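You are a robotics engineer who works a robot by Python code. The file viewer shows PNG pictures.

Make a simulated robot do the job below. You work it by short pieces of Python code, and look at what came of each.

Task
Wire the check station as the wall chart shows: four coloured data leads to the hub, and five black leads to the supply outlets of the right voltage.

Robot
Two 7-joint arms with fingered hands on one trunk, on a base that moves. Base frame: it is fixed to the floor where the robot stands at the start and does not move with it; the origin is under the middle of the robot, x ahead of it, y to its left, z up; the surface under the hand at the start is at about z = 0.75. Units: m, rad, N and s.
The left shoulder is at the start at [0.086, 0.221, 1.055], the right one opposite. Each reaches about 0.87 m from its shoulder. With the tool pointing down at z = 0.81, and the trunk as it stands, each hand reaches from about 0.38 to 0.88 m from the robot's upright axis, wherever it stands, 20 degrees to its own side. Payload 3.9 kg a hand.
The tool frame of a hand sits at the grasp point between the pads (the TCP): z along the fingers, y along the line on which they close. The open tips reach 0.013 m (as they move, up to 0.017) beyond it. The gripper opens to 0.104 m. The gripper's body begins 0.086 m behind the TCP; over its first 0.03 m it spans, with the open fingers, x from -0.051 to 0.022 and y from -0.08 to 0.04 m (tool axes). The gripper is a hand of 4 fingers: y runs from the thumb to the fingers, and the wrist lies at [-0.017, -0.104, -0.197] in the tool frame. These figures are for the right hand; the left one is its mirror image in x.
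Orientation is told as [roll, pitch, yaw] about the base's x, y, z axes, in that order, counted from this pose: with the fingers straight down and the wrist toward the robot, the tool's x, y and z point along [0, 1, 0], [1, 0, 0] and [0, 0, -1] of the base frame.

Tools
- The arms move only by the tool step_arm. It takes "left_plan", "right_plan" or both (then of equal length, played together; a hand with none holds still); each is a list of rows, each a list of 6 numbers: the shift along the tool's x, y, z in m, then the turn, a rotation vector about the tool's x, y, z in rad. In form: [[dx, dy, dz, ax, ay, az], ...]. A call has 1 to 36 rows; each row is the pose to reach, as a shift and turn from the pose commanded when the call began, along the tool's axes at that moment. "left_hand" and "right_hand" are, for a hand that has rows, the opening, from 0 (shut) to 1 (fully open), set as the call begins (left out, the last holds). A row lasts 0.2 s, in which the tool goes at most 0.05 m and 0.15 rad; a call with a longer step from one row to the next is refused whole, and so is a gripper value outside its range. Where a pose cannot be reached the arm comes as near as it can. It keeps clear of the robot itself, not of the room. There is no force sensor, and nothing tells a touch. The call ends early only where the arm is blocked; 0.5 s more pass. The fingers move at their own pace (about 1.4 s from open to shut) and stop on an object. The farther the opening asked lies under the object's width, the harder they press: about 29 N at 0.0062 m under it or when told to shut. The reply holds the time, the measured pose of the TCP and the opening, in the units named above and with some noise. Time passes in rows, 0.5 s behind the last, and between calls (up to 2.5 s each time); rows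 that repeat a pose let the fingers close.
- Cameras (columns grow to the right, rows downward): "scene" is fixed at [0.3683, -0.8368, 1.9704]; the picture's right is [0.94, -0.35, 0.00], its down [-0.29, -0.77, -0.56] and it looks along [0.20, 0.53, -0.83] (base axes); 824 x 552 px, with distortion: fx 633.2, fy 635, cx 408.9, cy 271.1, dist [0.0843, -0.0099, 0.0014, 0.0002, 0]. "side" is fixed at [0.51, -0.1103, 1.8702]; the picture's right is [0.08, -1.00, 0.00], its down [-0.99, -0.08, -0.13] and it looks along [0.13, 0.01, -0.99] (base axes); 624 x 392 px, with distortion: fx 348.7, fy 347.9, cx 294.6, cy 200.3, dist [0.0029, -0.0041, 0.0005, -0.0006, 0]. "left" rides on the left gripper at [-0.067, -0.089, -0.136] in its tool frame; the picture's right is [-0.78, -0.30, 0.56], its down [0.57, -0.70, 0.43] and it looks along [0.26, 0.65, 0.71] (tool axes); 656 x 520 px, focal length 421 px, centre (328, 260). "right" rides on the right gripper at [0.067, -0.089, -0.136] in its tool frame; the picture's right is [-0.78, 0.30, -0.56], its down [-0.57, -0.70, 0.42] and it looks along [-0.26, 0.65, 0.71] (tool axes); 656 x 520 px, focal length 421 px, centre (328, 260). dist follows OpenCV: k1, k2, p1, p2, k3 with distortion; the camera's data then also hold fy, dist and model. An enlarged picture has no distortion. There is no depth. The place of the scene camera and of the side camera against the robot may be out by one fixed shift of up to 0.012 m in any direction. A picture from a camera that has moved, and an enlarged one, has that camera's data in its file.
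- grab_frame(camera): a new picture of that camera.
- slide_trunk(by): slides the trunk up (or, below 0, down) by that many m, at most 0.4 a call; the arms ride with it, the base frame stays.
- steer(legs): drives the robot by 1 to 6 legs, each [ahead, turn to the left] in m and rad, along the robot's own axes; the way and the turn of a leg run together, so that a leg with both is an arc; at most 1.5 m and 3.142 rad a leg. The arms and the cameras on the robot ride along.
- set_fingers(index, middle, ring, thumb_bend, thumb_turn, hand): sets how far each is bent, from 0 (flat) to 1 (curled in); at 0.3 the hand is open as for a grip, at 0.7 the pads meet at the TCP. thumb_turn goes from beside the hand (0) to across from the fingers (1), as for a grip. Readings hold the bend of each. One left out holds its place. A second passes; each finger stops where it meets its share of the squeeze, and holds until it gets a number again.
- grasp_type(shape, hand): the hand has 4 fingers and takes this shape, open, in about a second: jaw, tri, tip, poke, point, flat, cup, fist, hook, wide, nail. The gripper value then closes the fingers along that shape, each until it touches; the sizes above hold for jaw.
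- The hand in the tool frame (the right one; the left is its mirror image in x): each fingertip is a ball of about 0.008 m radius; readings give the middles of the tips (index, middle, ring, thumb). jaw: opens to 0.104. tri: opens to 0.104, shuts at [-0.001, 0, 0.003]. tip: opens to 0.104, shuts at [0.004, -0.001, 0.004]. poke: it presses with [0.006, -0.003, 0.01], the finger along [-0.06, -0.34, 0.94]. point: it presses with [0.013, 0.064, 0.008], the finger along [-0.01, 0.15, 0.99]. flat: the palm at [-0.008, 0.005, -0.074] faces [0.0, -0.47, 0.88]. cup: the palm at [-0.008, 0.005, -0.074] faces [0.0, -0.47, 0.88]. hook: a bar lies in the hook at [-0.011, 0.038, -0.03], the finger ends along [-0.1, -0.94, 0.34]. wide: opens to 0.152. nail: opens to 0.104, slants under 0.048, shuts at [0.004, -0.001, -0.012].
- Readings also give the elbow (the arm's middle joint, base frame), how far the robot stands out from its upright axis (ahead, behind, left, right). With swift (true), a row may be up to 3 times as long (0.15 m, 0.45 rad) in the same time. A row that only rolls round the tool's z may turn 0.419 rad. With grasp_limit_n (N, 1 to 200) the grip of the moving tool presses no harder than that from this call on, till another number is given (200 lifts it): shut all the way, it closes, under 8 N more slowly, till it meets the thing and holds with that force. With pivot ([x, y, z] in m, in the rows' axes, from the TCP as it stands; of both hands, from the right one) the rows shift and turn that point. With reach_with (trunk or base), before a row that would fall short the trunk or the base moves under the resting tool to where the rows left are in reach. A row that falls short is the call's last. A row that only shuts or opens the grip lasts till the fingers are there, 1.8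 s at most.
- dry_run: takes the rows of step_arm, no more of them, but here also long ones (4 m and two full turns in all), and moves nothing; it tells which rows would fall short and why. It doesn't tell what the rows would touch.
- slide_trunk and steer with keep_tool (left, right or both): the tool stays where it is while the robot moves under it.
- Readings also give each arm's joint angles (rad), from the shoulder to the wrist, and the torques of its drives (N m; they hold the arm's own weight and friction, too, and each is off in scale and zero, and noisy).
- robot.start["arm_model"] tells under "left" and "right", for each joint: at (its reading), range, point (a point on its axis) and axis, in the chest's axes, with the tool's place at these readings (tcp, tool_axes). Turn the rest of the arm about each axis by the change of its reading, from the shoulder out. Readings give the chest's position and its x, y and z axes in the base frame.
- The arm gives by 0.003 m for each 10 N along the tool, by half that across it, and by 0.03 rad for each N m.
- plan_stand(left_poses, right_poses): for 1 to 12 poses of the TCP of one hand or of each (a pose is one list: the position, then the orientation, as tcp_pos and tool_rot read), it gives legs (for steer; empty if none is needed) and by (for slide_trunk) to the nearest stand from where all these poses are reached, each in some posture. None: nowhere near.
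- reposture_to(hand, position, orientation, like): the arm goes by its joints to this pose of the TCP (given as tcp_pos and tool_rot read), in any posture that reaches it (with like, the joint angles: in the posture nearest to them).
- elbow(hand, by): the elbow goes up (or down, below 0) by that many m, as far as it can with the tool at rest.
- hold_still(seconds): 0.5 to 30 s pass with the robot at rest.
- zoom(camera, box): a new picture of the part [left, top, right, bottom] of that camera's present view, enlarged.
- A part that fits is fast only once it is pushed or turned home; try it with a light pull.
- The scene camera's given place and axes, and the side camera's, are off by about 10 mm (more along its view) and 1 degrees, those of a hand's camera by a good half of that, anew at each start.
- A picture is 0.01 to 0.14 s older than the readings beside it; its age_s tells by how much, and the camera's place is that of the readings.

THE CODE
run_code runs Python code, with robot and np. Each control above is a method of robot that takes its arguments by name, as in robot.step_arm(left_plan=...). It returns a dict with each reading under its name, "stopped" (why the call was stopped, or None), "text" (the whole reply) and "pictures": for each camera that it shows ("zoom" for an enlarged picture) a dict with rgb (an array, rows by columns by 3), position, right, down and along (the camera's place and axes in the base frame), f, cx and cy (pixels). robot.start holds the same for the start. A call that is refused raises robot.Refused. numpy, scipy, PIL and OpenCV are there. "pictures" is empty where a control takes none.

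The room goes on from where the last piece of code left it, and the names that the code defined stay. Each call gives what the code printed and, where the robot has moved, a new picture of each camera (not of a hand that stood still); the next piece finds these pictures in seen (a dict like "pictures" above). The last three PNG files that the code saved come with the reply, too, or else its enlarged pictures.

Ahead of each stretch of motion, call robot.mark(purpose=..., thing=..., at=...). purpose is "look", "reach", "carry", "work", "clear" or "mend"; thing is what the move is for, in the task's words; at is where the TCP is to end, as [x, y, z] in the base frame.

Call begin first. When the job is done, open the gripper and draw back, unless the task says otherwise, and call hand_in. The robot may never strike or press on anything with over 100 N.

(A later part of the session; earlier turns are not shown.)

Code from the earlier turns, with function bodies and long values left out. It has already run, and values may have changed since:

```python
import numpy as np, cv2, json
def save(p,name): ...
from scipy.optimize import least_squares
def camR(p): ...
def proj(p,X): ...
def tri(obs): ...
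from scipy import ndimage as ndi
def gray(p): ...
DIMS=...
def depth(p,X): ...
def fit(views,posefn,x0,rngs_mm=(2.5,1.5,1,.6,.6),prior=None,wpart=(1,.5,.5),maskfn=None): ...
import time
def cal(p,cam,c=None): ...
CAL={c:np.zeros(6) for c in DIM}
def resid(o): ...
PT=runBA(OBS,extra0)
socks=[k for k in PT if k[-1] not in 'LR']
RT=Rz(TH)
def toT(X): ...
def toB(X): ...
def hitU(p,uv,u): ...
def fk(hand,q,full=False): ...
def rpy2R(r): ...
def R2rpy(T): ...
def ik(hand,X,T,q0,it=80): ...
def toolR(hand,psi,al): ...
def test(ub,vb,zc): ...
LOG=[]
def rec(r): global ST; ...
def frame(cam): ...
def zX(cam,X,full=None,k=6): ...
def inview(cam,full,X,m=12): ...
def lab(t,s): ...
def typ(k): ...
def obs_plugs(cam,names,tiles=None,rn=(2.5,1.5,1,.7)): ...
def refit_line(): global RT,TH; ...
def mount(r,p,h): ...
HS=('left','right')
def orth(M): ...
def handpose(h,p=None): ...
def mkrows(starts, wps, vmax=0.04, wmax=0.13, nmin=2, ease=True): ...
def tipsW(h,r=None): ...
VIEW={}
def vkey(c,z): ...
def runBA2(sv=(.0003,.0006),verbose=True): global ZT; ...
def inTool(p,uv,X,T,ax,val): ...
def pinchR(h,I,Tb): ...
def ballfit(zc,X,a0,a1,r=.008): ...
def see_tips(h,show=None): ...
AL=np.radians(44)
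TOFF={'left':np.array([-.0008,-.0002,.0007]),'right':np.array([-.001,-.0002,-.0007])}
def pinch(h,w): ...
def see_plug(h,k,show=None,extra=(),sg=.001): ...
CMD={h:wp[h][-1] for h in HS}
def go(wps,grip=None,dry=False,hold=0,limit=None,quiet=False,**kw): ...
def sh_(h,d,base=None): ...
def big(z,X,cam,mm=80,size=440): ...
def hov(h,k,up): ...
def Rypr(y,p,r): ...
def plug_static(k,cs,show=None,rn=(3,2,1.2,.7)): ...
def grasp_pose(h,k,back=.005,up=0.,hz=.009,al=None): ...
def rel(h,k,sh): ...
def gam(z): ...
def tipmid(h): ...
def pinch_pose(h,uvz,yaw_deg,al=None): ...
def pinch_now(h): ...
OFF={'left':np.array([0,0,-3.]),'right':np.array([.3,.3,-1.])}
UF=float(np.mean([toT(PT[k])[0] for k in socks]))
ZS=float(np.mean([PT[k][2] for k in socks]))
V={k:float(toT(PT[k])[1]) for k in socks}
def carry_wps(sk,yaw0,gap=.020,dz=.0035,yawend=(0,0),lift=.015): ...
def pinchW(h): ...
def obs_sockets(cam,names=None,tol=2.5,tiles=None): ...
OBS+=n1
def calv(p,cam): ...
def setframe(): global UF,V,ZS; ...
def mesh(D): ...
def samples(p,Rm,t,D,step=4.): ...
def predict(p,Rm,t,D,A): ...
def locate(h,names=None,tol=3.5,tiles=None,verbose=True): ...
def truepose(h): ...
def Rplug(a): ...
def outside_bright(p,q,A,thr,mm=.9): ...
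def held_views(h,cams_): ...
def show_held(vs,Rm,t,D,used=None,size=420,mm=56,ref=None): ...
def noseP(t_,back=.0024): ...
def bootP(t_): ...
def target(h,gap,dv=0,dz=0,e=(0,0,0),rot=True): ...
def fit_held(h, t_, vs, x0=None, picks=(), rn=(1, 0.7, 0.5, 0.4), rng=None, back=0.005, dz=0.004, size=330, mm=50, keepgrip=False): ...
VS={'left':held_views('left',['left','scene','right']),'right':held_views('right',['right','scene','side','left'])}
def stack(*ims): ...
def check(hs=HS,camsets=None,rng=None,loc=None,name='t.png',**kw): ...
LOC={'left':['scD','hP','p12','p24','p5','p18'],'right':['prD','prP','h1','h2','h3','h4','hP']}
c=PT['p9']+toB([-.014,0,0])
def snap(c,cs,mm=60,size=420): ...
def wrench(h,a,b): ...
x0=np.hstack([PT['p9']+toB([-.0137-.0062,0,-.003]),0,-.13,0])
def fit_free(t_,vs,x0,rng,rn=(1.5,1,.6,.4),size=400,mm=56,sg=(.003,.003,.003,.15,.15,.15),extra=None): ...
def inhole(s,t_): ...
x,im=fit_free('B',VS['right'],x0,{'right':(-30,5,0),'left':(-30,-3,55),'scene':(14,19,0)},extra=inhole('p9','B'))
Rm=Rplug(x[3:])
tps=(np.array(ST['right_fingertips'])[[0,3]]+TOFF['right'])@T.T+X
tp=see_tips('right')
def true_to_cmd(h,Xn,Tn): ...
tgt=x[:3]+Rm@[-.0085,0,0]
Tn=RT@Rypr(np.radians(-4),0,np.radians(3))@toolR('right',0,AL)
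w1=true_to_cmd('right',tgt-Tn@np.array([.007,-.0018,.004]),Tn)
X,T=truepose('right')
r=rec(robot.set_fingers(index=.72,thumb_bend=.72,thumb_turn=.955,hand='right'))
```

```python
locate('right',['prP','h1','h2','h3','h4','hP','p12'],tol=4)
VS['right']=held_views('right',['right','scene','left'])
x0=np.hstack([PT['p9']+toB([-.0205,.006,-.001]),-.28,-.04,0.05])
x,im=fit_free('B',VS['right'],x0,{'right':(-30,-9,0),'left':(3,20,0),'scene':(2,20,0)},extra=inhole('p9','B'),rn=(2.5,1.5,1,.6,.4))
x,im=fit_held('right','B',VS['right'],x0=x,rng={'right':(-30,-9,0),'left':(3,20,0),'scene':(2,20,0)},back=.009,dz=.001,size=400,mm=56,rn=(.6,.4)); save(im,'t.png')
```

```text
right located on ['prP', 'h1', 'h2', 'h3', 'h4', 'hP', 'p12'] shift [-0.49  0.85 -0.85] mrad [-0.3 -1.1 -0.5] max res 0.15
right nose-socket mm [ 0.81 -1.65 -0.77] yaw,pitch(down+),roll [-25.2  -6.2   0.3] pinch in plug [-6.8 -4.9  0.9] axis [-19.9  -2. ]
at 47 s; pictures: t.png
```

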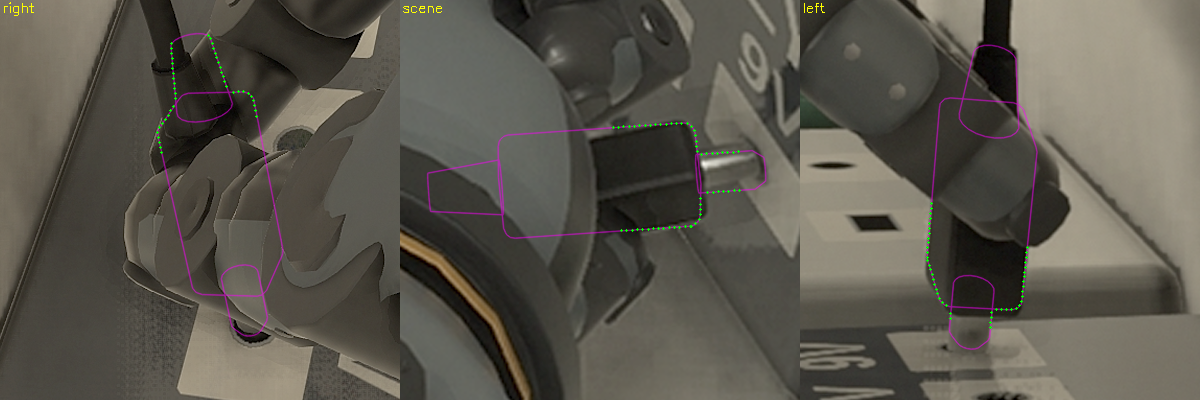

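```python
x,im=fit_held('right','B',VS['right'],x0=x0,picks=[(0,(171,67),bootP('B')),(2,(197,48),bootP('B')),(1,(301,169),[.0137,0,0])],rng={'right':(-30,-9,0),'left':(3,20,0),'scene':(2,20,0)},back=.009,dz=.001,size=400,mm=56,rn=(.8,.5,.4)); save(im,'t.png')
```

```text
right nose-socket mm [ 3.35  1.64 -3.25] yaw,pitch(down+),roll [-15.   -4.6   4.4] pinch in plug [-8.6 -3.2  2.9] axis [-10.   -7.4]
at 47 s; pictures: t.png
```

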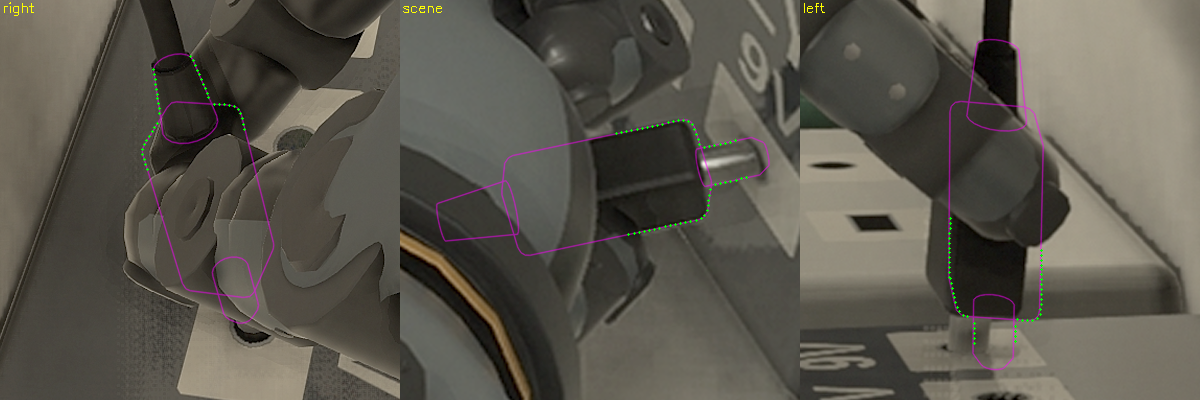

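```python
def unM(p,uv): M=p['_M']; return (np.array(uv)-M[:,2])/M[0,0]
vs=VS['right']
B,eb=tri([(vs[0],unM(vs[0],(171,67))),(vs[2],unM(vs[2],(197,48)))]); N,en=tri([(vs[1],unM(vs[1],(301,169))),(vs[2],unM(vs[2],(170,312)))])
print((toT(B)-toT(PT['p9']))*1000,eb*1000,(toT(N)-toT(PT['p9']))*1000,en*1000,np.linalg.norm(N-B))
a=toT(N-B); a/=np.linalg.norm(a); print(np.degrees([np.arctan2(a[1],a[0]),-np.arcsin(a[2])]))
ims=[]
for p in vs:
    im=gam(cv2.warpAffine(p['rgb'],p['_M'],(400,400),flags=cv2.INTER_CUBIC))
    for k in ('p9','p18','p5'):
        q=proj(p,PT[k])[0]*p['_M'][0,0]+p['_M'][:,2]; cv2.drawMarker(im,(int(q[0]),int(q[1])),(255,0,0),cv2.MARKER_CROSS,10,1)
    ims.append(im)
save(np.hstack(ims),'t.png'); print([vkey('left',frame('left')) in VIEW], VIEW.get(vkey('left',frame('left'))))
```

```text
[-41.591   13.394   -7.0852] [0.1191 0.1191] [-5.4374  2.9469 -1.419 ] [1.3056 1.3056] 0.03805687627029025
[-16.1173  -8.5623]
[False] None
at 47 s; pictures: t.png
```

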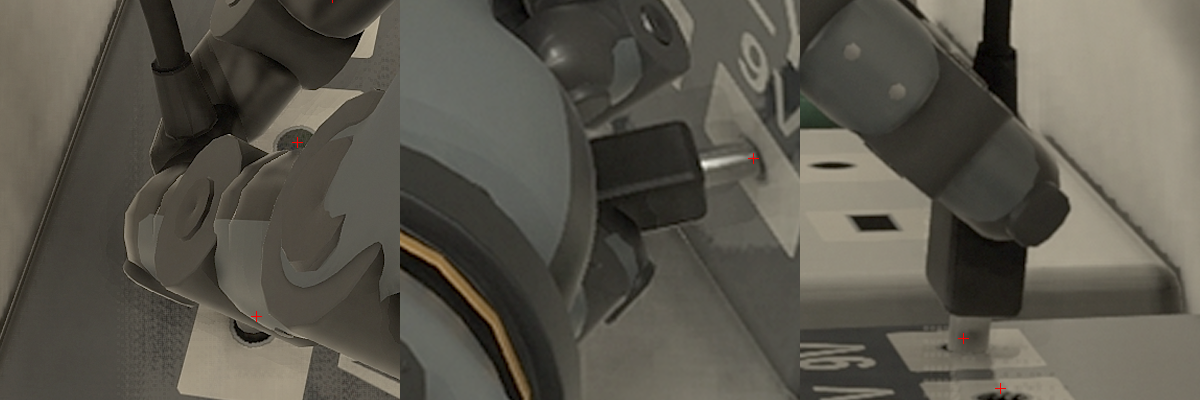

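```python
def rectify(p,s,wmm=36,hmm=26,res=12):
    a=(np.arange(wmm*res)+.5)/res-wmm/2; b=(np.arange(hmm*res)+.5)/res-hmm/2; A_,B_=np.meshgrid(a,b)
    W=PT[s]+toB(np.stack([0*A_,-A_,-B_],-1).reshape(-1,3)/1000); q=proj(p,W).astype(np.float32).reshape(len(b),len(a),2)
    return cv2.remap(p['rgb'],q[...,0],q[...,1],cv2.INTER_CUBIC)
ims=[]
for s in ('h2','hP','p24'):
    o=[o for o in OBS if o[0]=='right' and o[1]==s][0]; im=rectify(calv(o[2],'right'),s); ims.append(im); g=gray(im)
    for prof,n in ((g[150:162].mean(0),36),(g[:,210:222].mean(1),26)):
        d=np.gradient(ndi.gaussian_filter1d(prof,1)); pk=[i for i in range(1,len(d)-1) if abs(d[i])>3 and abs(d[i])>=abs(d[i-1]) and abs(d[i])>abs(d[i+1])]
        print(s,[(round((i+.5)/12-n/2,2),round(float(d[i]),1)) for i in pk])
save(np.hstack(ims),'t.png')
```

```text
h2 [(-11.88, 29.6), (-11.54, -3.1), (-7.38, -15.6), (-6.62, -17.5), (6.62, 22.0), (7.04, -3.6), (7.38, 15.4), (12.29, -30.9), (12.62, 3.2)]
h2 [(-12.71, 6.4), (-9.71, -6.1), (-9.38, 36.8), (-9.04, -7.1), (-3.54, -15.2), (-3.21, 5.5), (-2.88, -22.9), (-2.46, 3.5), (2.46, -4.1), (2.79, 22.6), (3.21, -5.2), (3.54, 13.8), (8.46, 6.3), (8.79, -32.4), (9.21, 5.6)]
hP [(-11.88, 25.1), (-11.54, -3.3), (-4.04, -13.2), (-3.71, 3.2), (-3.38, -15.8), (3.38, 16.9), (3.71, -3.3), (4.12, 12.9), (12.21, -25.0)]
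hP [(-9.71, -5.3), (-9.38, 31.3), (-8.96, -6.5), (-3.96, -12.4), (-3.29, -17.0), (3.29, 16.1), (4.04, 11.2), (8.46, 5.9), (8.79, -28.8), (9.21, 5.4)]
p24 [(-11.96, 28.9), (-11.62, -4.1), (-4.04, -14.1), (-3.62, 3.4), (-3.29, -20.9), (3.46, 15.6), (3.79, -3.7), (4.12, 14.0), (11.88, 3.4), (12.21, -30.1), (12.54, 3.6)]
p24 [(-9.79, -5.5), (-9.38, 29.8), (-8.96, -5.7), (-4.38, 3.1), (-3.96, -14.6), (-3.62, 4.3), (-3.29, -19.1), (-2.79, 3.5), (2.79, -3.3), (3.29, 17.6), (3.96, 12.0), (8.38, 5.3), (8.79, -27.2), (9.21, 4.8)]
at 47 s; pictures: t.png
```

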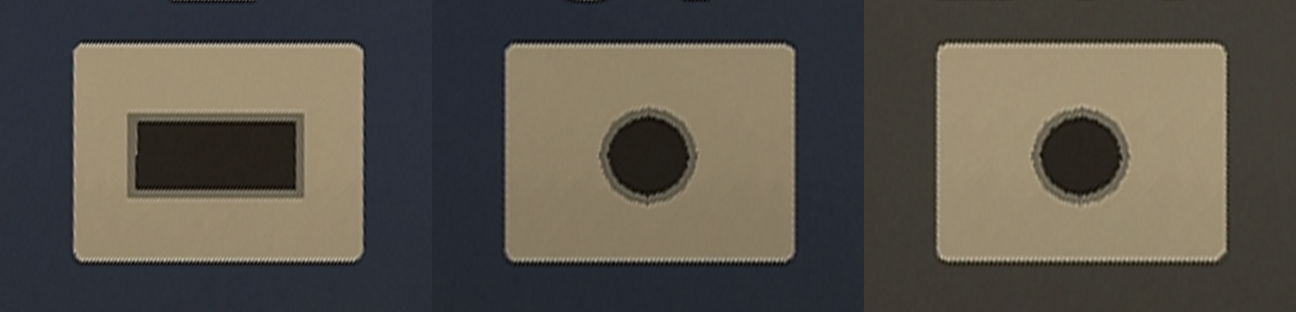

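```python
DIMS['B'].update(nw=.0055,nh=.0055)
def sock_pts(k):
    P=[];N=[];K=[]
    def rect(hw,hh,du,kind,m):
        for t in np.arange(-hw+m,hw-m+.01,1.5):
            for s in(-1,1): P.append([du,t,s*hh]);N.append([0,0,s]);K.append(kind)
        for t in np.arange(-hh+m,hh-m+.01,1.2):
            for s in(-1,1): P.append([du,s*hw,t]);N.append([0,s,0]);K.append(kind)
    if k[:2] not in('sd','pr'): rect(12.03,9.05,.27,-1,1.5)
    if k in('h1','h2','h3','h4') or k[-1]=='D': rect(6.62,2.85,0,1,.7)
    else:
        for a in np.arange(20)*np.pi/10: P.append([0,3.35*np.cos(a),3.35*np.sin(a)]);N.append([0,np.cos(a),np.sin(a)]);K.append(1)
    return PT[k]+toB(np.array(P)/1000),toB(np.array(N,float)),np.array(K)
def samp(g,q): return cv2.remap(g,q[...,0].astype(np.float32),q[...,1].astype(np.float32),cv2.INTER_LINEAR,borderMode=cv2.BORDER_CONSTANT,borderValue=np.nan)
def locate(h,names=None,tol=None,tiles=None,verbose=True):
    full=frame(h); key=vkey(h,full); X,T=handpose(h,full); Rc=camR(full); d2=Rc@(np.array(ST[h+'_tcp_pos'])-X); items=[]
    for k in socks:
        if not inview(h,full,PT[k],0): continue
        d=depth(cal(full,h),PT[k])[0]
        if np.linalg.norm(PT[k]-full['position'])>.75: continue
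        z=zX(h,PT[k],full,k=float(np.clip(d/.055,2,6))); items.append((k,z,cv2.GaussianBlur(gray(z),(0,0),.8))+sock_pts(k))
    v=np.hstack([d2*.43,np.zeros(3)])
    for rm in (2.2,1.5,.8,.5):
        data=[]
        for k,z,g,P,N,K in items:
            p=cal(z,h,CAL[h]+v); q=proj(p,P); tn=np.cross(RT[:,0],N); e=proj(p,P+tn*1e-4)-q; e/=np.linalg.norm(e,axis=1)[:,None]; n=np.stack([e[:,1],-e[:,0]],1)
            o=(proj(p,P+N*.001)-q); s=(o*n).sum(1); n*=np.sign(s)[:,None]; s=np.abs(s); sc=p['f']/depth(p,PT[k])[0]/1000
            R_=np.minimum(rm*sc,2.6*s+1)[:,None]; ts=np.linspace(-1,1,41)[None]*R_; pts=q[:,None]+n[:,None]*ts[...,None]
            gr=(samp(g,pts+n[:,None]*.8)-samp(g,pts-n[:,None]*.8))*K[:,None]; gr=np.nan_to_num(gr,nan=0); i=gr.argmax(1); kk=np.arange(len(q)); t=ts[kk,i]; tg=q+n*t[:,None]
            br=samp(g,(tg+n*(K*np.maximum(s*1.6,2))[:,None])[None])[0]; dk=samp(g,(tg-n*(K*np.maximum(s*.9,2))[:,None])[None])[0]
            ok=(br>72)&(br>1.5*dk)&(gr[kk,i]>5)&(i>0)&(i<40)
            if ok.sum()>=8: data.append((k,z,P[ok],n[ok],tg[ok],sc))
        def res(v):
            r=[((proj(cal(z,h,CAL[h]+v),P)-tg)*n).sum(1)/sc for k,z,P,n,tg,sc in data]
            r=np.hstack(r) if r else np.zeros(0); c_=max(.12,rm*.2); r=np.sign(r)*np.sqrt(np.log1p((r/c_)**2))*c_/.35
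            return np.hstack([r,v[:3]/.0007,(v[:3]-d2)/.0008,v[3:]/.001])
        s=least_squares(res,v,x_scale=.001); v=s.x
    VIEW[key]=v; info=[]
    for k,z,P,n,tg,sc in data:
        r=((proj(cal(z,h,CAL[h]+v),P)-tg)*n).sum(1)/sc; info.append('%s:%d/%.2f'%(k,len(r),np.median(np.abs(r))))
    if verbose: print(h,'located',' '.join(info),'shift',np.round(toT(Rc.T@v[:3])*1000,2),'mrad',np.round(v[3:]*1000,1))
t0=time.time()
for h in HS: locate(h)
print(time.time()-t0)
for p in VS['right']:
    if p['_cam'] in HS:
        q=calv(frame(p['_cam']),p['_cam'])
        for a in('position','right','down','along'): p[a]=q[a]
vs=VS['right']
B,eb=tri([(vs[0],unM(vs[0],(171,67))),(vs[2],unM(vs[2],(197,48)))]); N,en=tri([(vs[1],unM(vs[1],(301,169))),(vs[2],unM(vs[2],(170,312)))])
print((toT(B)-toT(PT['p9']))*1000,eb*1000,(toT(N)-toT(PT['p9']))*1000,en*1000,np.linalg.norm(N-B))
x,im=fit_held('right','B',VS['right'],x0=x0,picks=[(0,(171,67),bootP('B')),(2,(197,48),bootP('B')),(1,(301,169),[.0137,0,0]),(2,(170,312),[.0137,0,0])],rng={'right':(-30,-9,0),'left':(3,20,0),'scene':(2,20,0)},back=.009,dz=.001,size=400,mm=56,rn=(.8,.5,.4)); save(im,'t.png')
```

```text
left located scD:71/0.05 scP:50/0.05 p12:74/0.05 p24:74/0.05 p5:61/0.05 p18:48/0.05 p9:32/0.05 shift [-0.81 -0.3  -0.87] mrad [ 0.5 -1.2 -0.2]
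right located prP:20/0.08 h1:80/0.05 h2:80/0.05 h3:80/0.05 h4:80/0.05 hP:76/0.05 p12:65/0.05 p24:12/0.08 p18:17/0.08 p9:37/0.10 shift [ 0.26  1.84 -1.  ] mrad [ 0.3 -1.  -0.9]
20.772408485412598
[-42.6398  13.2923  -6.8295] [0.232 0.232] [-6.1144  2.6664 -1.2505] [0.7458 0.7458] 0.03844666425088327
right nose-socket mm [ 1.62 -0.1  -0.03] yaw,pitch(down+),roll [-17.8  -8.3  -0.1] pinch in plug [-7.2 -1.5  1.2] axis [-12.9  -1.9]
at 47 s; pictures: t.png
```

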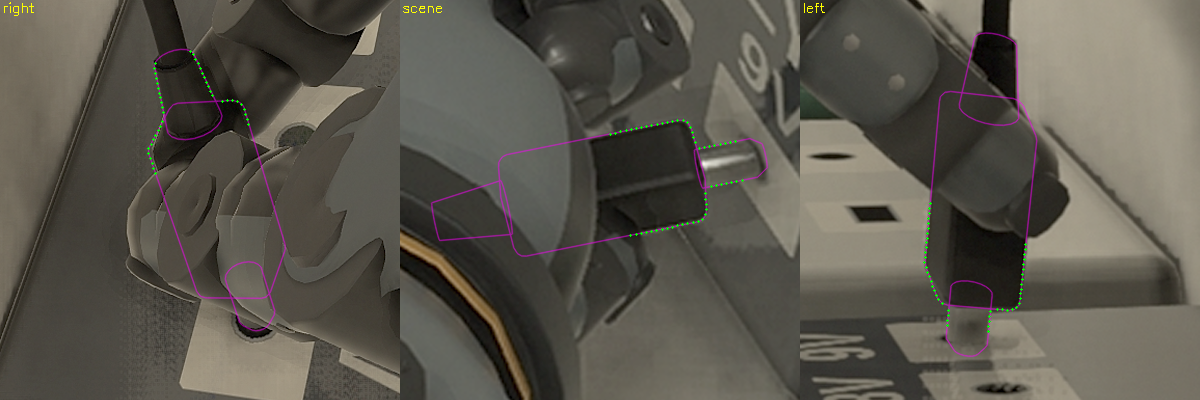

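```python
def pinch_true(h):
    X,T=truepose(h); tp=(np.array(ST[h+'_fingertips'])[[0,3]]+TOFF[h])@T.T+X; return tp.mean(0),X,T
def move_pinch(h,duvz,e=(0,0,0),base=None):
    X,T=base or CMD[h]; m=X+T@tipmid(h); Rd=RT@Rypr(*np.radians(e))@RT.T; T2=Rd@T
    return m+toB(np.array(duvz)/1000.)-T2@tipmid(h),T2
mid,X,T=pinch_true('right'); d=(toT(mid)-toT(PT['p9']))*1000; print(d)
w1=move_pinch('right',[-.8,-1.0-d[1],1.2-d[2]],(10,5,0)); w2=sh_('right',[5,0,0],w1)
robot.mark(purpose='work',thing='black lead into the 9V outlet',at=w2[0].tolist())
r=go({'right':[w1,w2]},vmax=.004,wmax=.07); print(r['right_joint torques'],r['clock'])
save(snap(c,['left','scene','right']),'t.png')
```

```text
[-27.4708   7.6487  -3.2155]
right 5 rows; cam-cmd [-2.2 -1.1 -2.6] tcp-cmd [-3.2 -0.6 -2.4] deg [-0.26 -0.34  0.11] w 0.0081 tips [0.0083, 0.0202, 0.0055] [0.0064, -0.0033, 0.0018]
[18.12, 5.04, 9.9, 0.32, 0.95, -0.97, -0.18] 48.6
at 49 s; pictures: scene, right, side, t.png
```

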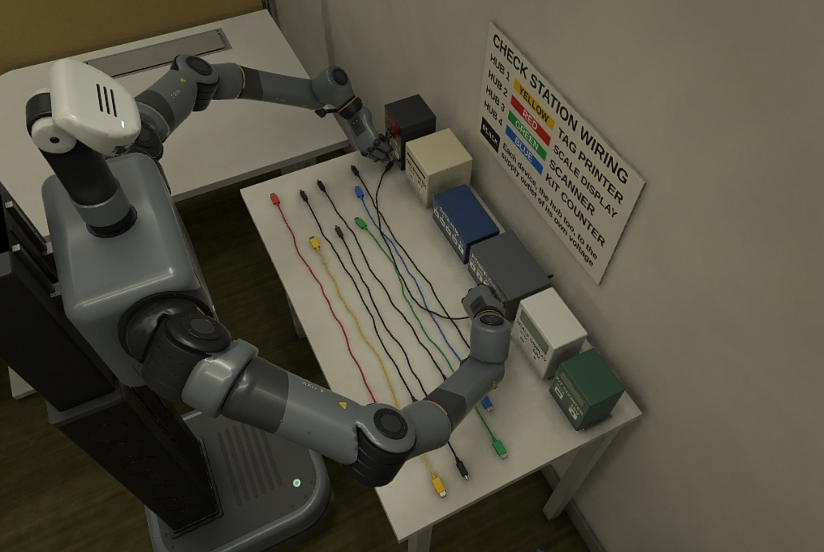

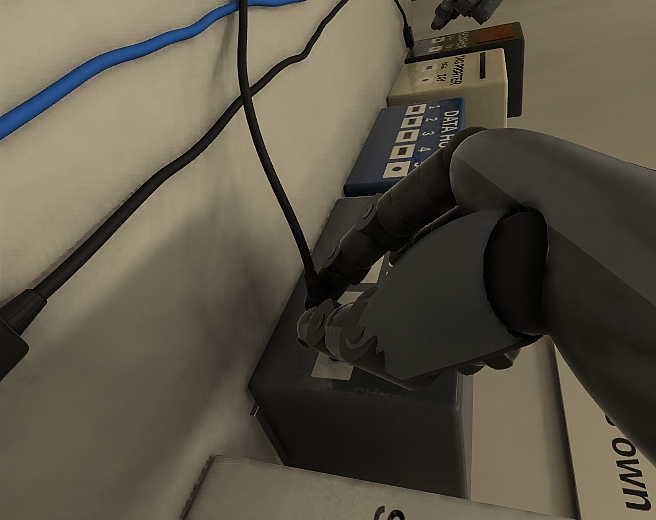

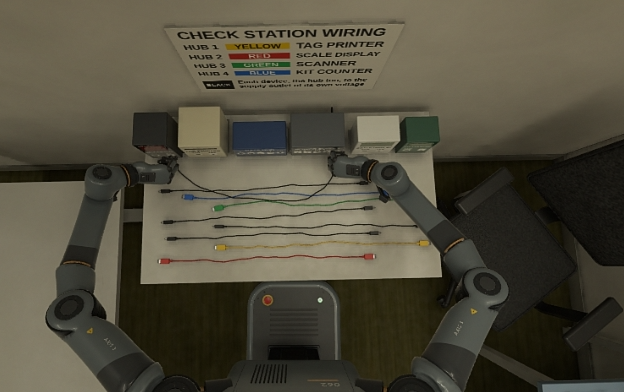

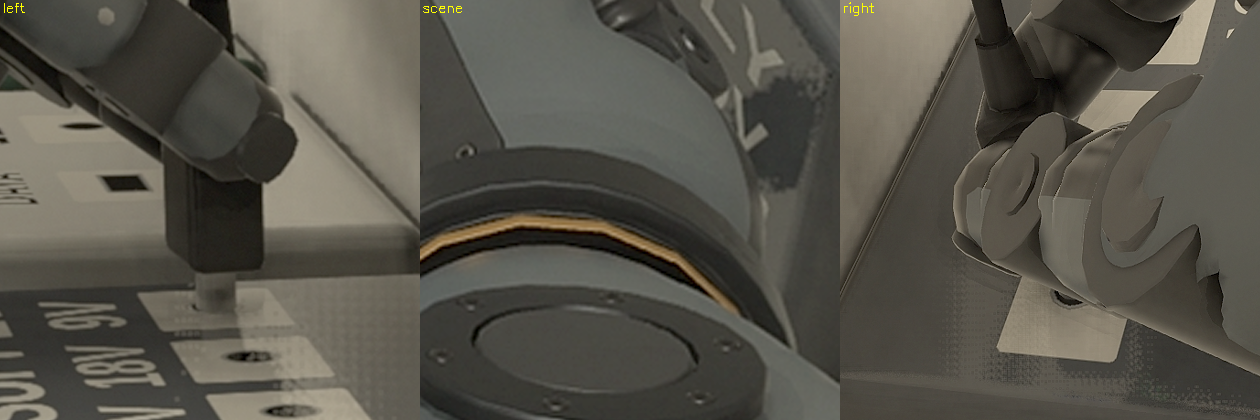

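```python
for h in HS: locate(h)
VS['right']=held_views('right',['right','left'])
x,im=fit_held('right','B',VS['right'],x0=np.hstack([PT['p9']+toB([-.0197,.002,0]),-.12,0,0]),rng={'right':(-30,-9,0),'left':(3,19,0)},back=.008,dz=.001,size=400,mm=56,rn=(2,1.3,.8,.5,.4)); save(im,'t.png')
mid,X,T=pinch_true('right'); print((toT(mid)-toT(PT['p9']))*1000, toT(X-CMD['right'][0])*1000)
print(wrench('right',[l for l in LOG if l['clock']==44.9][0],LOG[-1]))
```

```text
left located scD:71/0.05 scP:53/0.06 p12:74/0.05 p24:74/0.05 p5:66/0.05 p18:47/0.06 shift [ 0.55  1.76 -0.03] mrad [0.3 0.6 1.4]
right located scD:76/0.05 scP:72/0.05 prD:23/0.05 prP:20/0.08 h1:77/0.05 h2:78/0.03 h3:79/0.03 h4:79/0.05 hP:75/0.05 p5:24/0.03 p18:15/0.05 p9:33/0.11 shift [-1.17  1.51 -0.79] mrad [0.1 0.5 1. ]
right nose-socket mm [ 2.43  0.7  -0.15] yaw,pitch(down+),roll [-6.  -3.1 -6. ] pinch in plug [-6.6  0.9  1. ] axis [-10.   -0.8]
[-26.9161   4.7299  -0.864 ] [-3.324   0.4428 -3.2948]
(array([3.8406, 2.044 , 1.3883]), array([ 2.54, -0.66,  1.71,  0.35,  0.42, -0.49, -0.15]))
at 49 s; pictures: t.png
```

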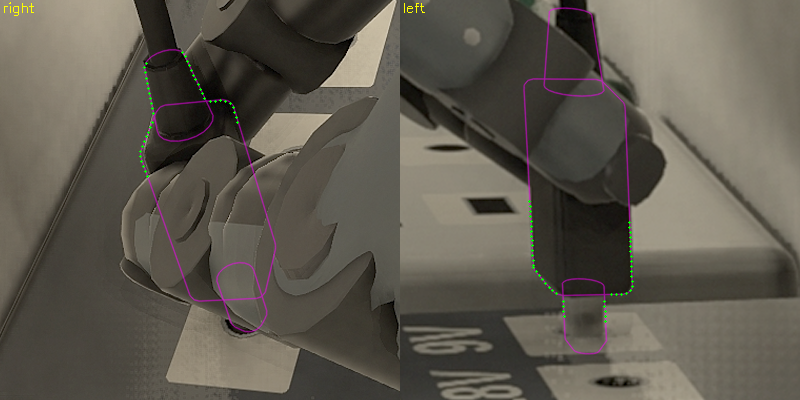

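```python
w1=sh_('right',[0,-4,2]); w2=sh_('right',[5,0,0],w1)
r=go({'right':[w1,w2]},vmax=.004); print(r['right_joint torques'],r['clock'])
base=[l for l in LOG if l['clock']==44.9][0]; print(wrench('right',base,LOG[-1]))
save(snap(c,['left','side','right']),'t.png')
```

```text
right 3 rows; cam-cmd [-7.   1.  -3.8] tcp-cmd [-6.5  0.4 -2.8] deg [-0.18 -0.02  0.45] w 0.0075 tips [0.0089, 0.0218, 0.006] [0.0065, -0.002, 0.0018]
[19.35, 7.08, 11.06, -1.08, 1.21, -2.01, -0.39] 49.5
(array([7.7729, 0.1175, 1.8671]), array([ 3.77,  1.38,  2.87, -1.05,  0.68, -1.53, -0.36]))
at 49 s; pictures: scene, side, t.png
```

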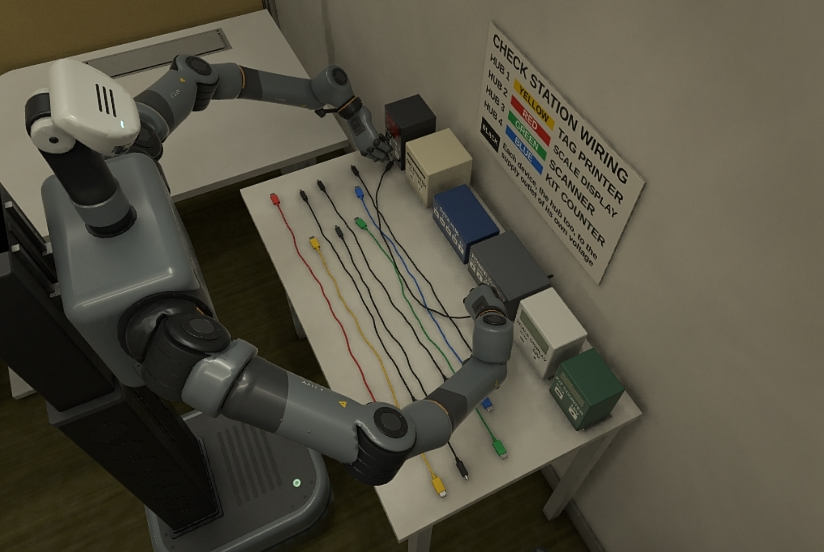

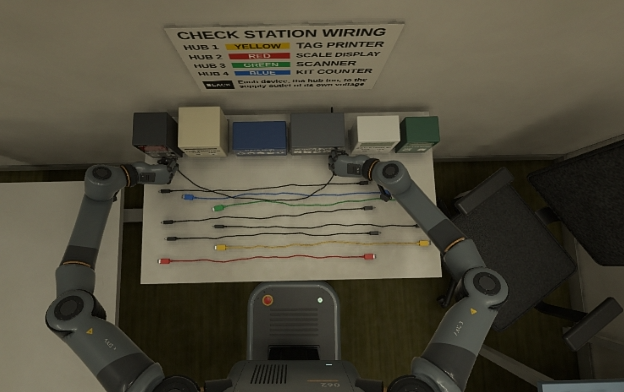

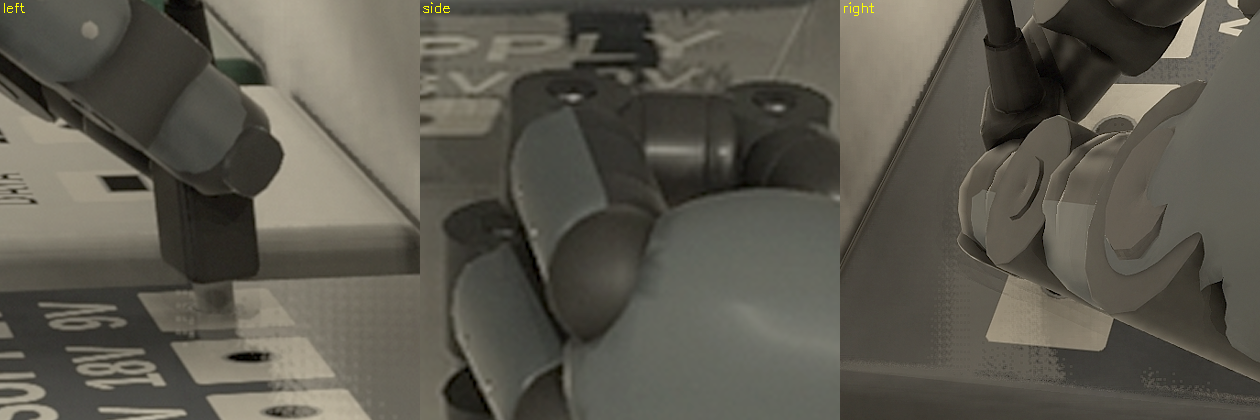

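```python
r=go({'right':[sh_('right',[7,0,0])]},vmax=.004); print(r['right_joint torques'],r['clock'])
print(wrench('right',base,LOG[-1]))
save(snap(c,['left','side','right']),'t.png')
```

```text
right 2 rows; cam-cmd [-7.8 -0.9 -3.6] tcp-cmd [-6.7 -1.  -2.9] deg [-0.13  0.1   0.57] w 0.0053 tips [0.0089, 0.0218, 0.006] [0.0087, 0.001, 0.0008]
[21.92, 4.74, 12.57, -1.09, 1.5, -2.76, -0.39] 50.3
(array([15.315 ,  4.652 , -0.0771]), array([ 6.34, -0.96,  4.38, -1.06,  0.97, -2.28, -0.36]))
at 50 s; pictures: scene, right, side, t.png
```

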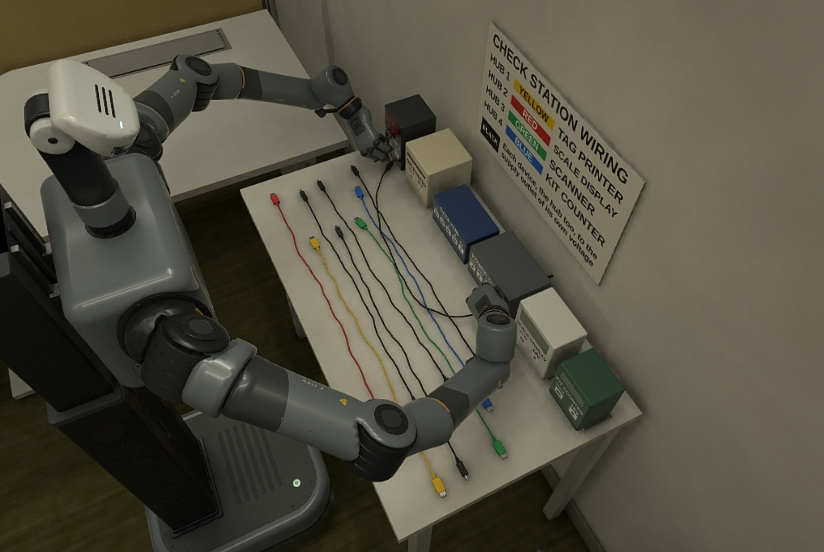

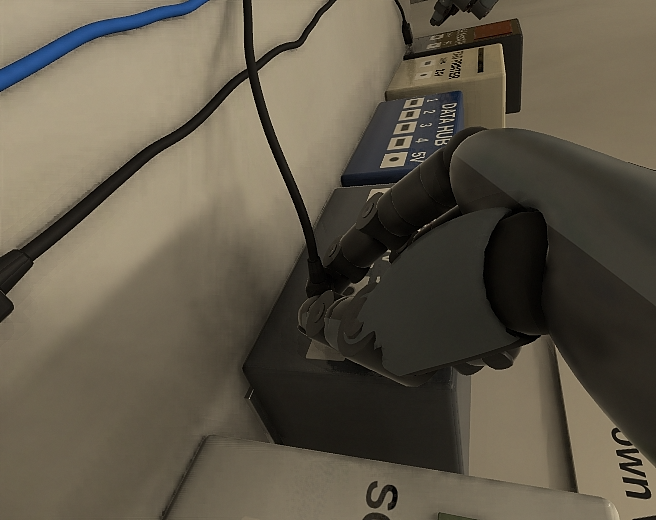

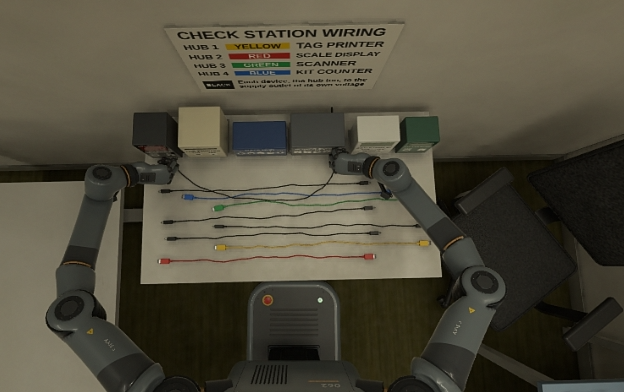

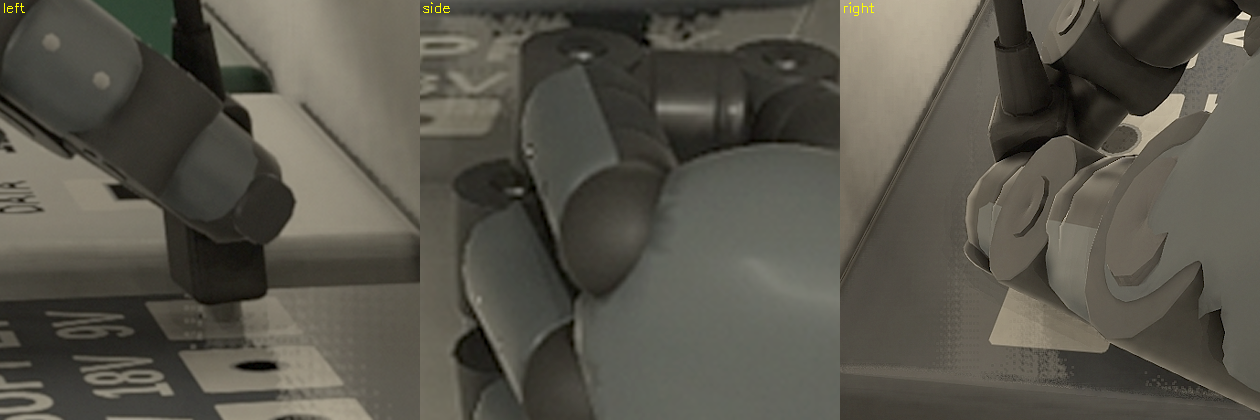

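```python
for h in HS: locate(h)
VS['right']=held_views('right',['right','left'])
x,im=fit_held('right','B',VS['right'],x0=np.hstack([PT['p9']+toB([-.017,.004,.001]),-.2,.12,0]),rng={'right':(-30,-9,0),'left':(3,16,0)},back=.006,dz=.001,size=400,mm=56,rn=()); save(im,'t.png')
mid,X,T=pinch_true('right'); print((toT(mid)-toT(PT['p9']))*1000, toT(X-CMD['right'][0])*1000)
```

```text
left located scD:69/0.05 scP:57/0.05 p12:74/0.05 p24:73/0.05 p5:65/0.05 p18:37/0.05 shift [ 0.25 -0.56  0.23] mrad [1.1 0.1 1.1]
right located scD:75/0.04 scP:70/0.02 prD:23/0.07 prP:20/0.08 h1:77/0.05 h2:77/0.03 h3:78/0.03 h4:78/0.03 hP:76/0.05 p12:18/0.03 p18:14/0.05 p9:21/0.11 shift [0.27 1.49 0.23] mrad [-0.8 -0.6 -0.3]
right nose-socket mm [ 5.38 -0.54 -1.75] yaw,pitch(down+),roll [-11.5   6.9   0. ] pinch in plug [-3.5 -1.2 -1. ] axis [-8.1 -9.6]
[-20.752    3.5783   0.4472] [-7.447   0.4994 -3.4405]
at 50 s; pictures: t.png
```

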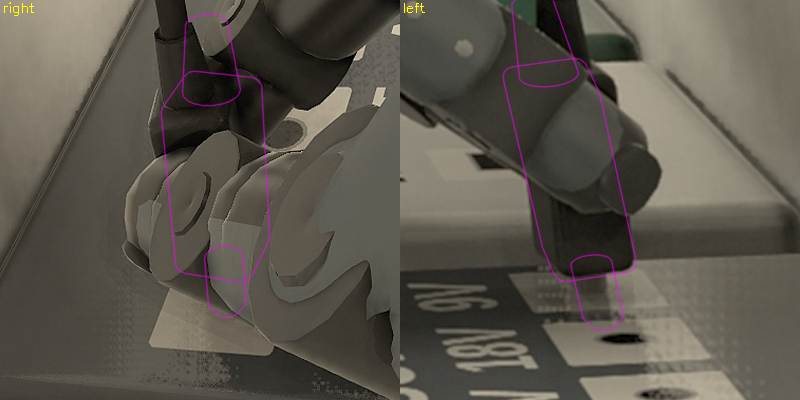

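```python
x,im=fit_held('right','B',VS['right'],x0=np.hstack([PT['p9']+toB([-.017,.002,0]),-.15,0,0]),picks=[(0,(174,38),bootP('B')),(1,(188,268),[.0137,0,0])],rng={'right':(-30,-9,0),'left':(3,16,0)},back=.004,dz=.001,size=400,mm=56,rn=(1,.7,.5,.4)); save(im,'t.png')
```

```text
right nose-socket mm [5.45 4.02 0.16] yaw,pitch(down+),roll [-0.2  1.3 -5.7] pinch in plug [-3.2 -0.5 -0.4] axis [ 2.  -2.9]
at 50 s; pictures: t.png
```

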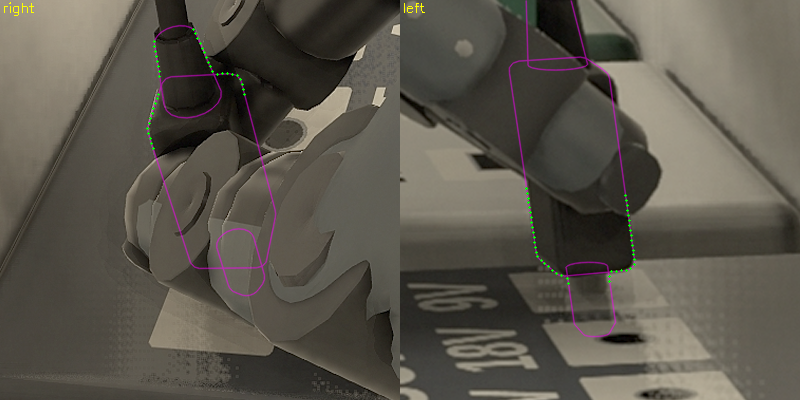

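```python
print(ST['right_bend'])
r=go({'right':[sh_('right',[1,-4.5,0])]},vmax=.004); print(r['right_joint torques'],r['clock'],r['right_bend'])
print(wrench('right',base,LOG[-1]))
save(snap(c,['left','side','right']),'t.png')
```

```text
[0.58, 0.93, 0.95, 0.72, 0.97]
right 2 rows; cam-cmd [-4.   8.3 -1.5] tcp-cmd [-3.6  9.7 -1.2] deg [ 0.22 -0.14  0.86] w 0.0097 tips [0.0081, 0.01, 0.0037] [0.0022, -0.0134, 0.003]
[16.33, 13.39, 10.11, -4.63, 0.81, -2.63, -0.46] 51.2 [0.69, 0.93, 0.95, 0.66, 1.0]
(array([ 4.2939, -9.6333,  2.437 ]), array([ 0.75,  7.69,  1.92, -4.6 ,  0.28, -2.15, -0.43]))
at 51 s; pictures: scene, right, side, t.png
```

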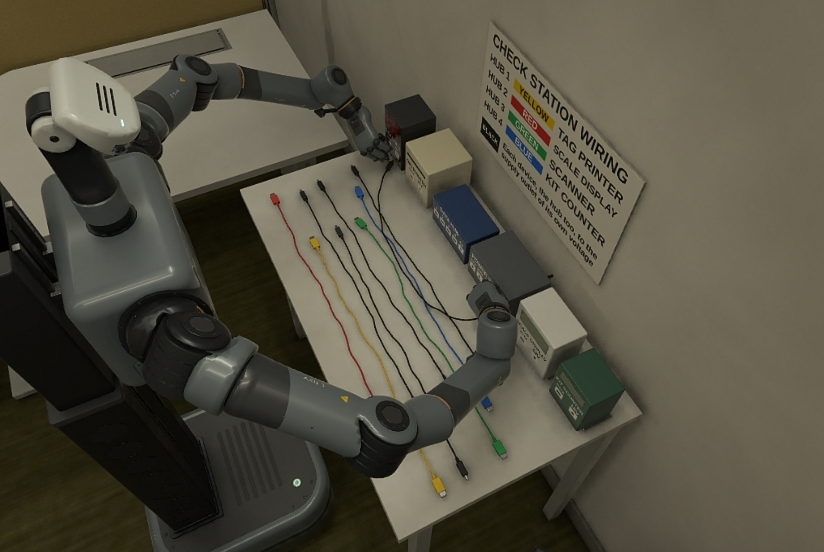

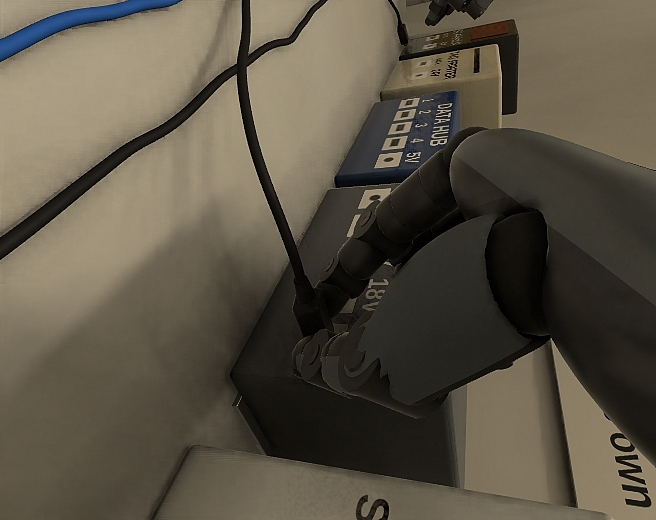

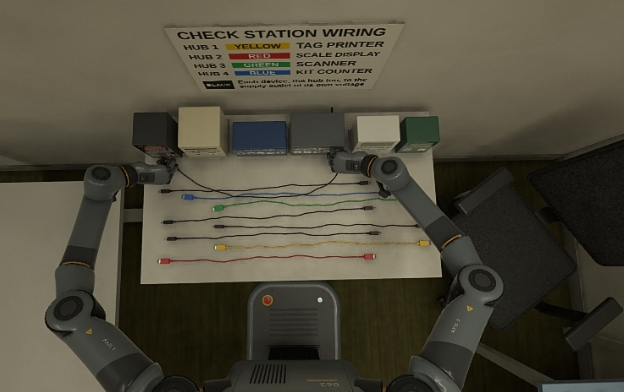

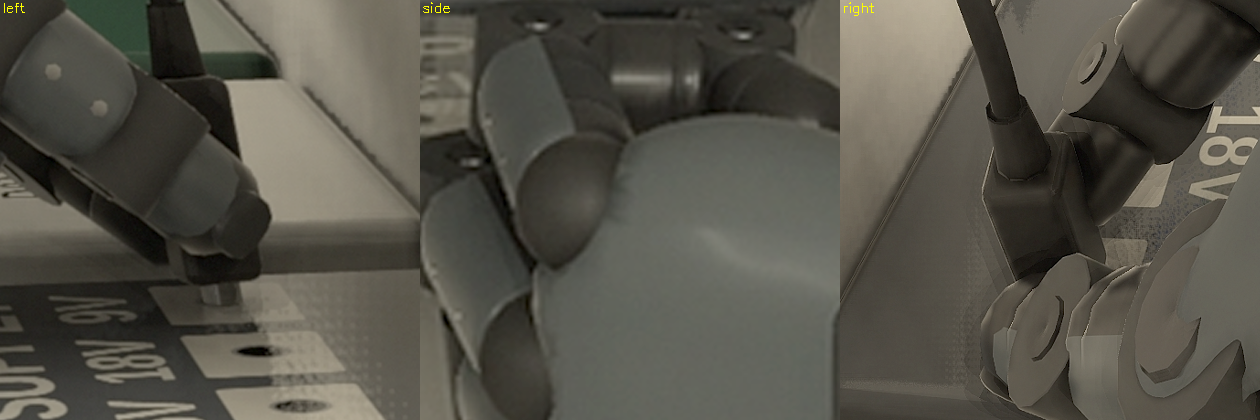

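```python
def pinch(h,w):
    s=1 if h=='right' else -1
    I=np.array([s*(.0070+.035*(w-.005)),w/2+.008-.0008,.0045]); Tb=np.array([0,-w/2-.008-.0008,.0034]); return I+TOFF[h],Tb+TOFF[h]
TOFF={'left':np.array([-.0003,-.0006,.0004]),'right':np.array([-.0004,-.0002,-.0004])}
def skew_pose(h,uvz,w,e=(0,0,0),al=None):
    I,Tb=pinch(h,w); T=RT@Rypr(*np.radians(e))@toolR(h,0,AL if al is None else al)@pinchR(h,I,Tb).T
    return toB(np.array(uvz,float))-T@((I+Tb)/2)-toB(OFF[h]/1000),T
OFF={'left':np.array([.5,0,-4.5]),'right':np.array([.2,.3,-1.5])}
w0=sh_('right',[-6,7.5,0])
w1=skew_pose('right',[UF-.030,V['p9']+.0005,ZS+.001],.0075); w2=skew_pose('right',[UF-.0405,V['p9']+.0005,ZS+.001],.0075)
robot.mark(purpose='work',thing='black lead into the 9V outlet',at=w2[0].tolist())
r=go({'right':[w0,w0,w1,w2]},grip={'right':.21},vmax=.008,wmax=.1,limit=12); print(r['right_shape'],r['right_bend'],r['right_joint torques'])
save(snap(c+toB([-.01,0,0]),['left','scene','right'],mm=70),'t.png')
```

```text
right 9 rows; cam-cmd [-0.4  0.1 -1. ] tcp-cmd [-0.4  0.7 -1.5] deg [-0.17 -0.28  0.15] w 0.0186 tips [0.0075, 0.0167, 0.0053] [0.0007, -0.0196, 0.0034]
tip [0.62, 0.93, 0.95, 0.63, 1.0] [12.09, 5.57, 8.56, 3.41, 0.04, -0.02, -0.06]
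at 53 s; pictures: scene, right, side, t.png
```

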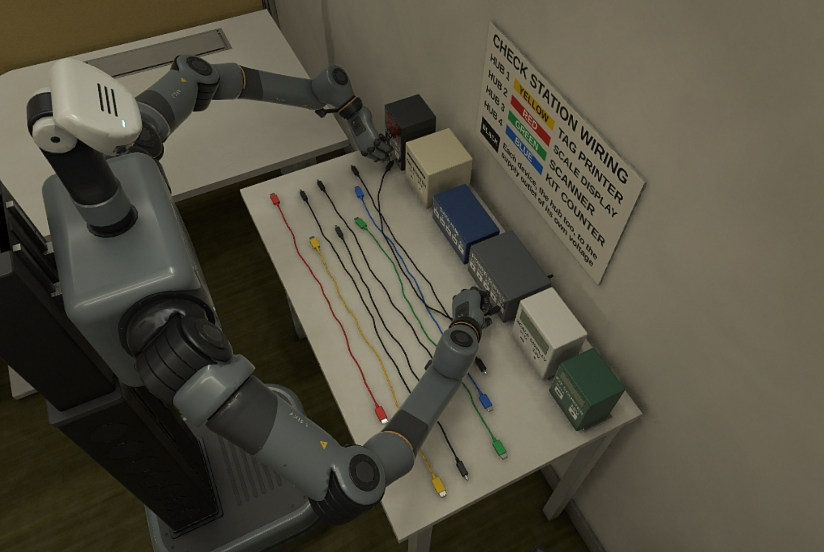

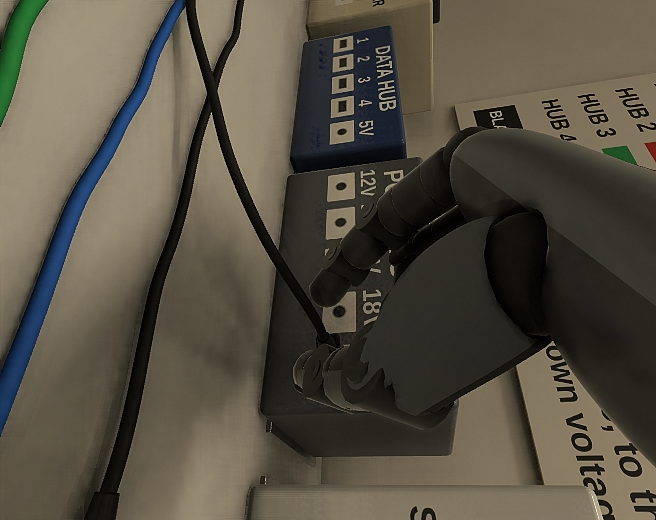

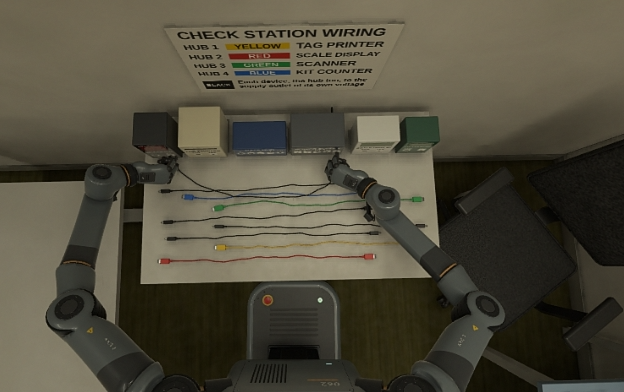

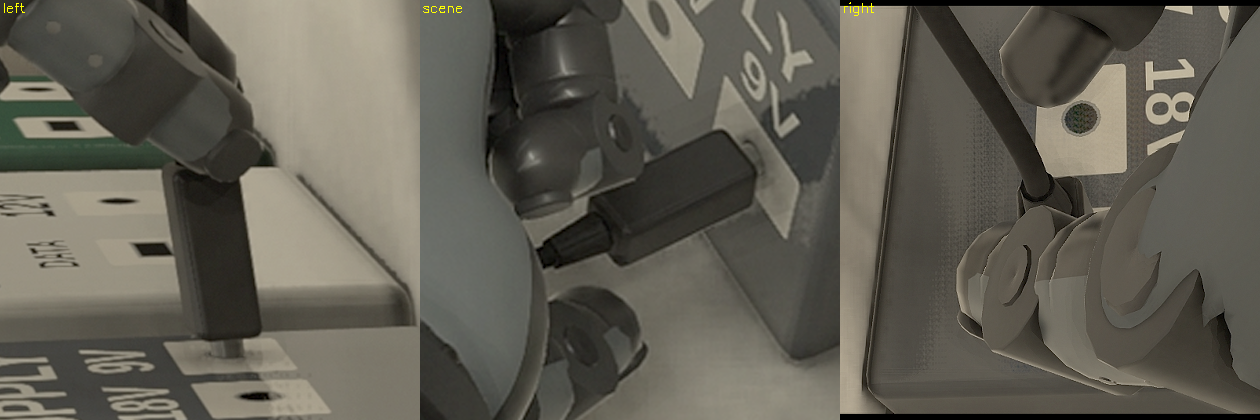

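```python
def views_at(c,cs):
    out=[]
    for cam in cs:
        d=depth(cal(frame(cam),cam),c)[0]; z=zX(cam,c,k=float(np.clip(d/.055,2,6))); p=calv(z,cam); p['_c']=c; p['_cam']=cam; out.append(p)
    return out
for h in HS: locate(h)
vs=views_at(PT['p9']+toB([-.018,0,0]),['left','scene'])
x,im=fit_free('B',vs,np.hstack([PT['p9']+toB([-.0167,0,0]),0.05,0,0]),{'left':(-10,16,0),'scene':(-24,14,0)},extra=inhole('p9','B')); save(im,'t.png')
Rm=Rplug(x[3:]); print((toT(x[:3]+Rm@[.0137,0,0])-toT(PT['p9']))*1000,np.degrees(x[3:]))
X,T=truepose('right'); tp=see_tips('right'); print((toT(np.array(tp)@T.T+X)-toT(PT['p9']))*1000,'boot',(toT(x[:3]+Rm@[-.019,0,0])-toT(PT['p9']))*1000)
```

```text
left located scD:72/0.05 scP:48/0.05 p12:74/0.05 p24:74/0.06 p5:71/0.05 p18:48/0.05 p9:31/0.05 shift [ 0.32  1.31 -0.18] mrad [ 0.3 -0.9 -0.1]
right located h1:80/0.05 h2:80/0.05 h3:80/0.05 h4:80/0.05 hP:76/0.05 p12:76/0.05 p24:67/0.05 p18:56/0.07 shift [ 0.44  1.38 -0.26] mrad [-0.1 -0.2 -0.5]
[-3.1331 -0.4186  0.2575] [2.9827 1.5725 0.6226]
right tips seen [0.0082 0.0173 0.0051] [ 0.0006 -0.02    0.0036] read [0.0075 0.0167 0.0053] [ 0.0007 -0.0196  0.0034]
[[-39.8319  20.6986   0.9622]
 [-42.1043 -17.3144  -1.5006]] boot [-35.7765  -2.1195   1.1549]
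at 53 s; pictures: t.png
```

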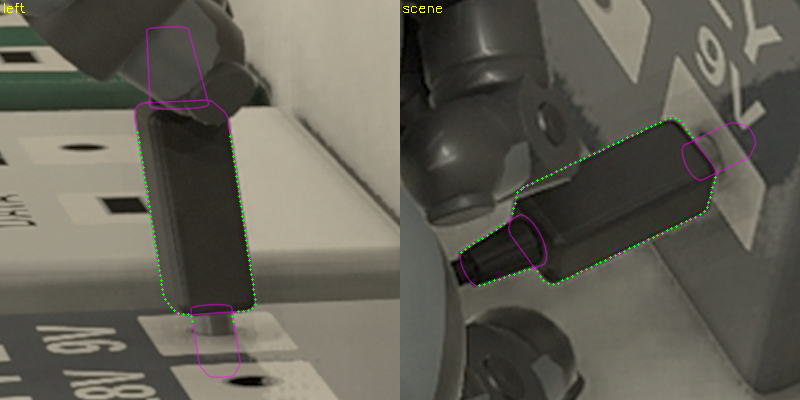

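```python
base=LOG[-1]
w0=sh_('right',[0,-2.3,1.5]); w1=sh_('right',[17,0,0],w0)
robot.mark(purpose='work',thing='black lead into the 9V outlet',at=w1[0].tolist())
r=go({'right':[w0,sh_('right',[2,0,0],w0),w1]},grip={'right':.075},vmax=.005); print(r['right_bend'],wrench('right',base,LOG[-1]))
save(snap(c+toB([-.005,0,0]),['left','scene','right'],mm=70),'t.png')
```

```text
right 6 rows; cam-cmd [-0.1  1.4 -0.4] tcp-cmd [-0.   1.7  0.1] deg [-0.07 -0.21  0.19] w 0.0103 tips [0.0078, 0.0121, 0.0048] [-0.0004, -0.0132, 0.0021]
[0.67, 0.93, 0.95, 0.66, 1.0] (array([2.7587, 0.7967, 0.0207]), array([ 1.92,  0.14, -0.14, -0.06,  0.07, -0.22,  0.01]))
at 55 s; pictures: scene, right, side, t.png
```

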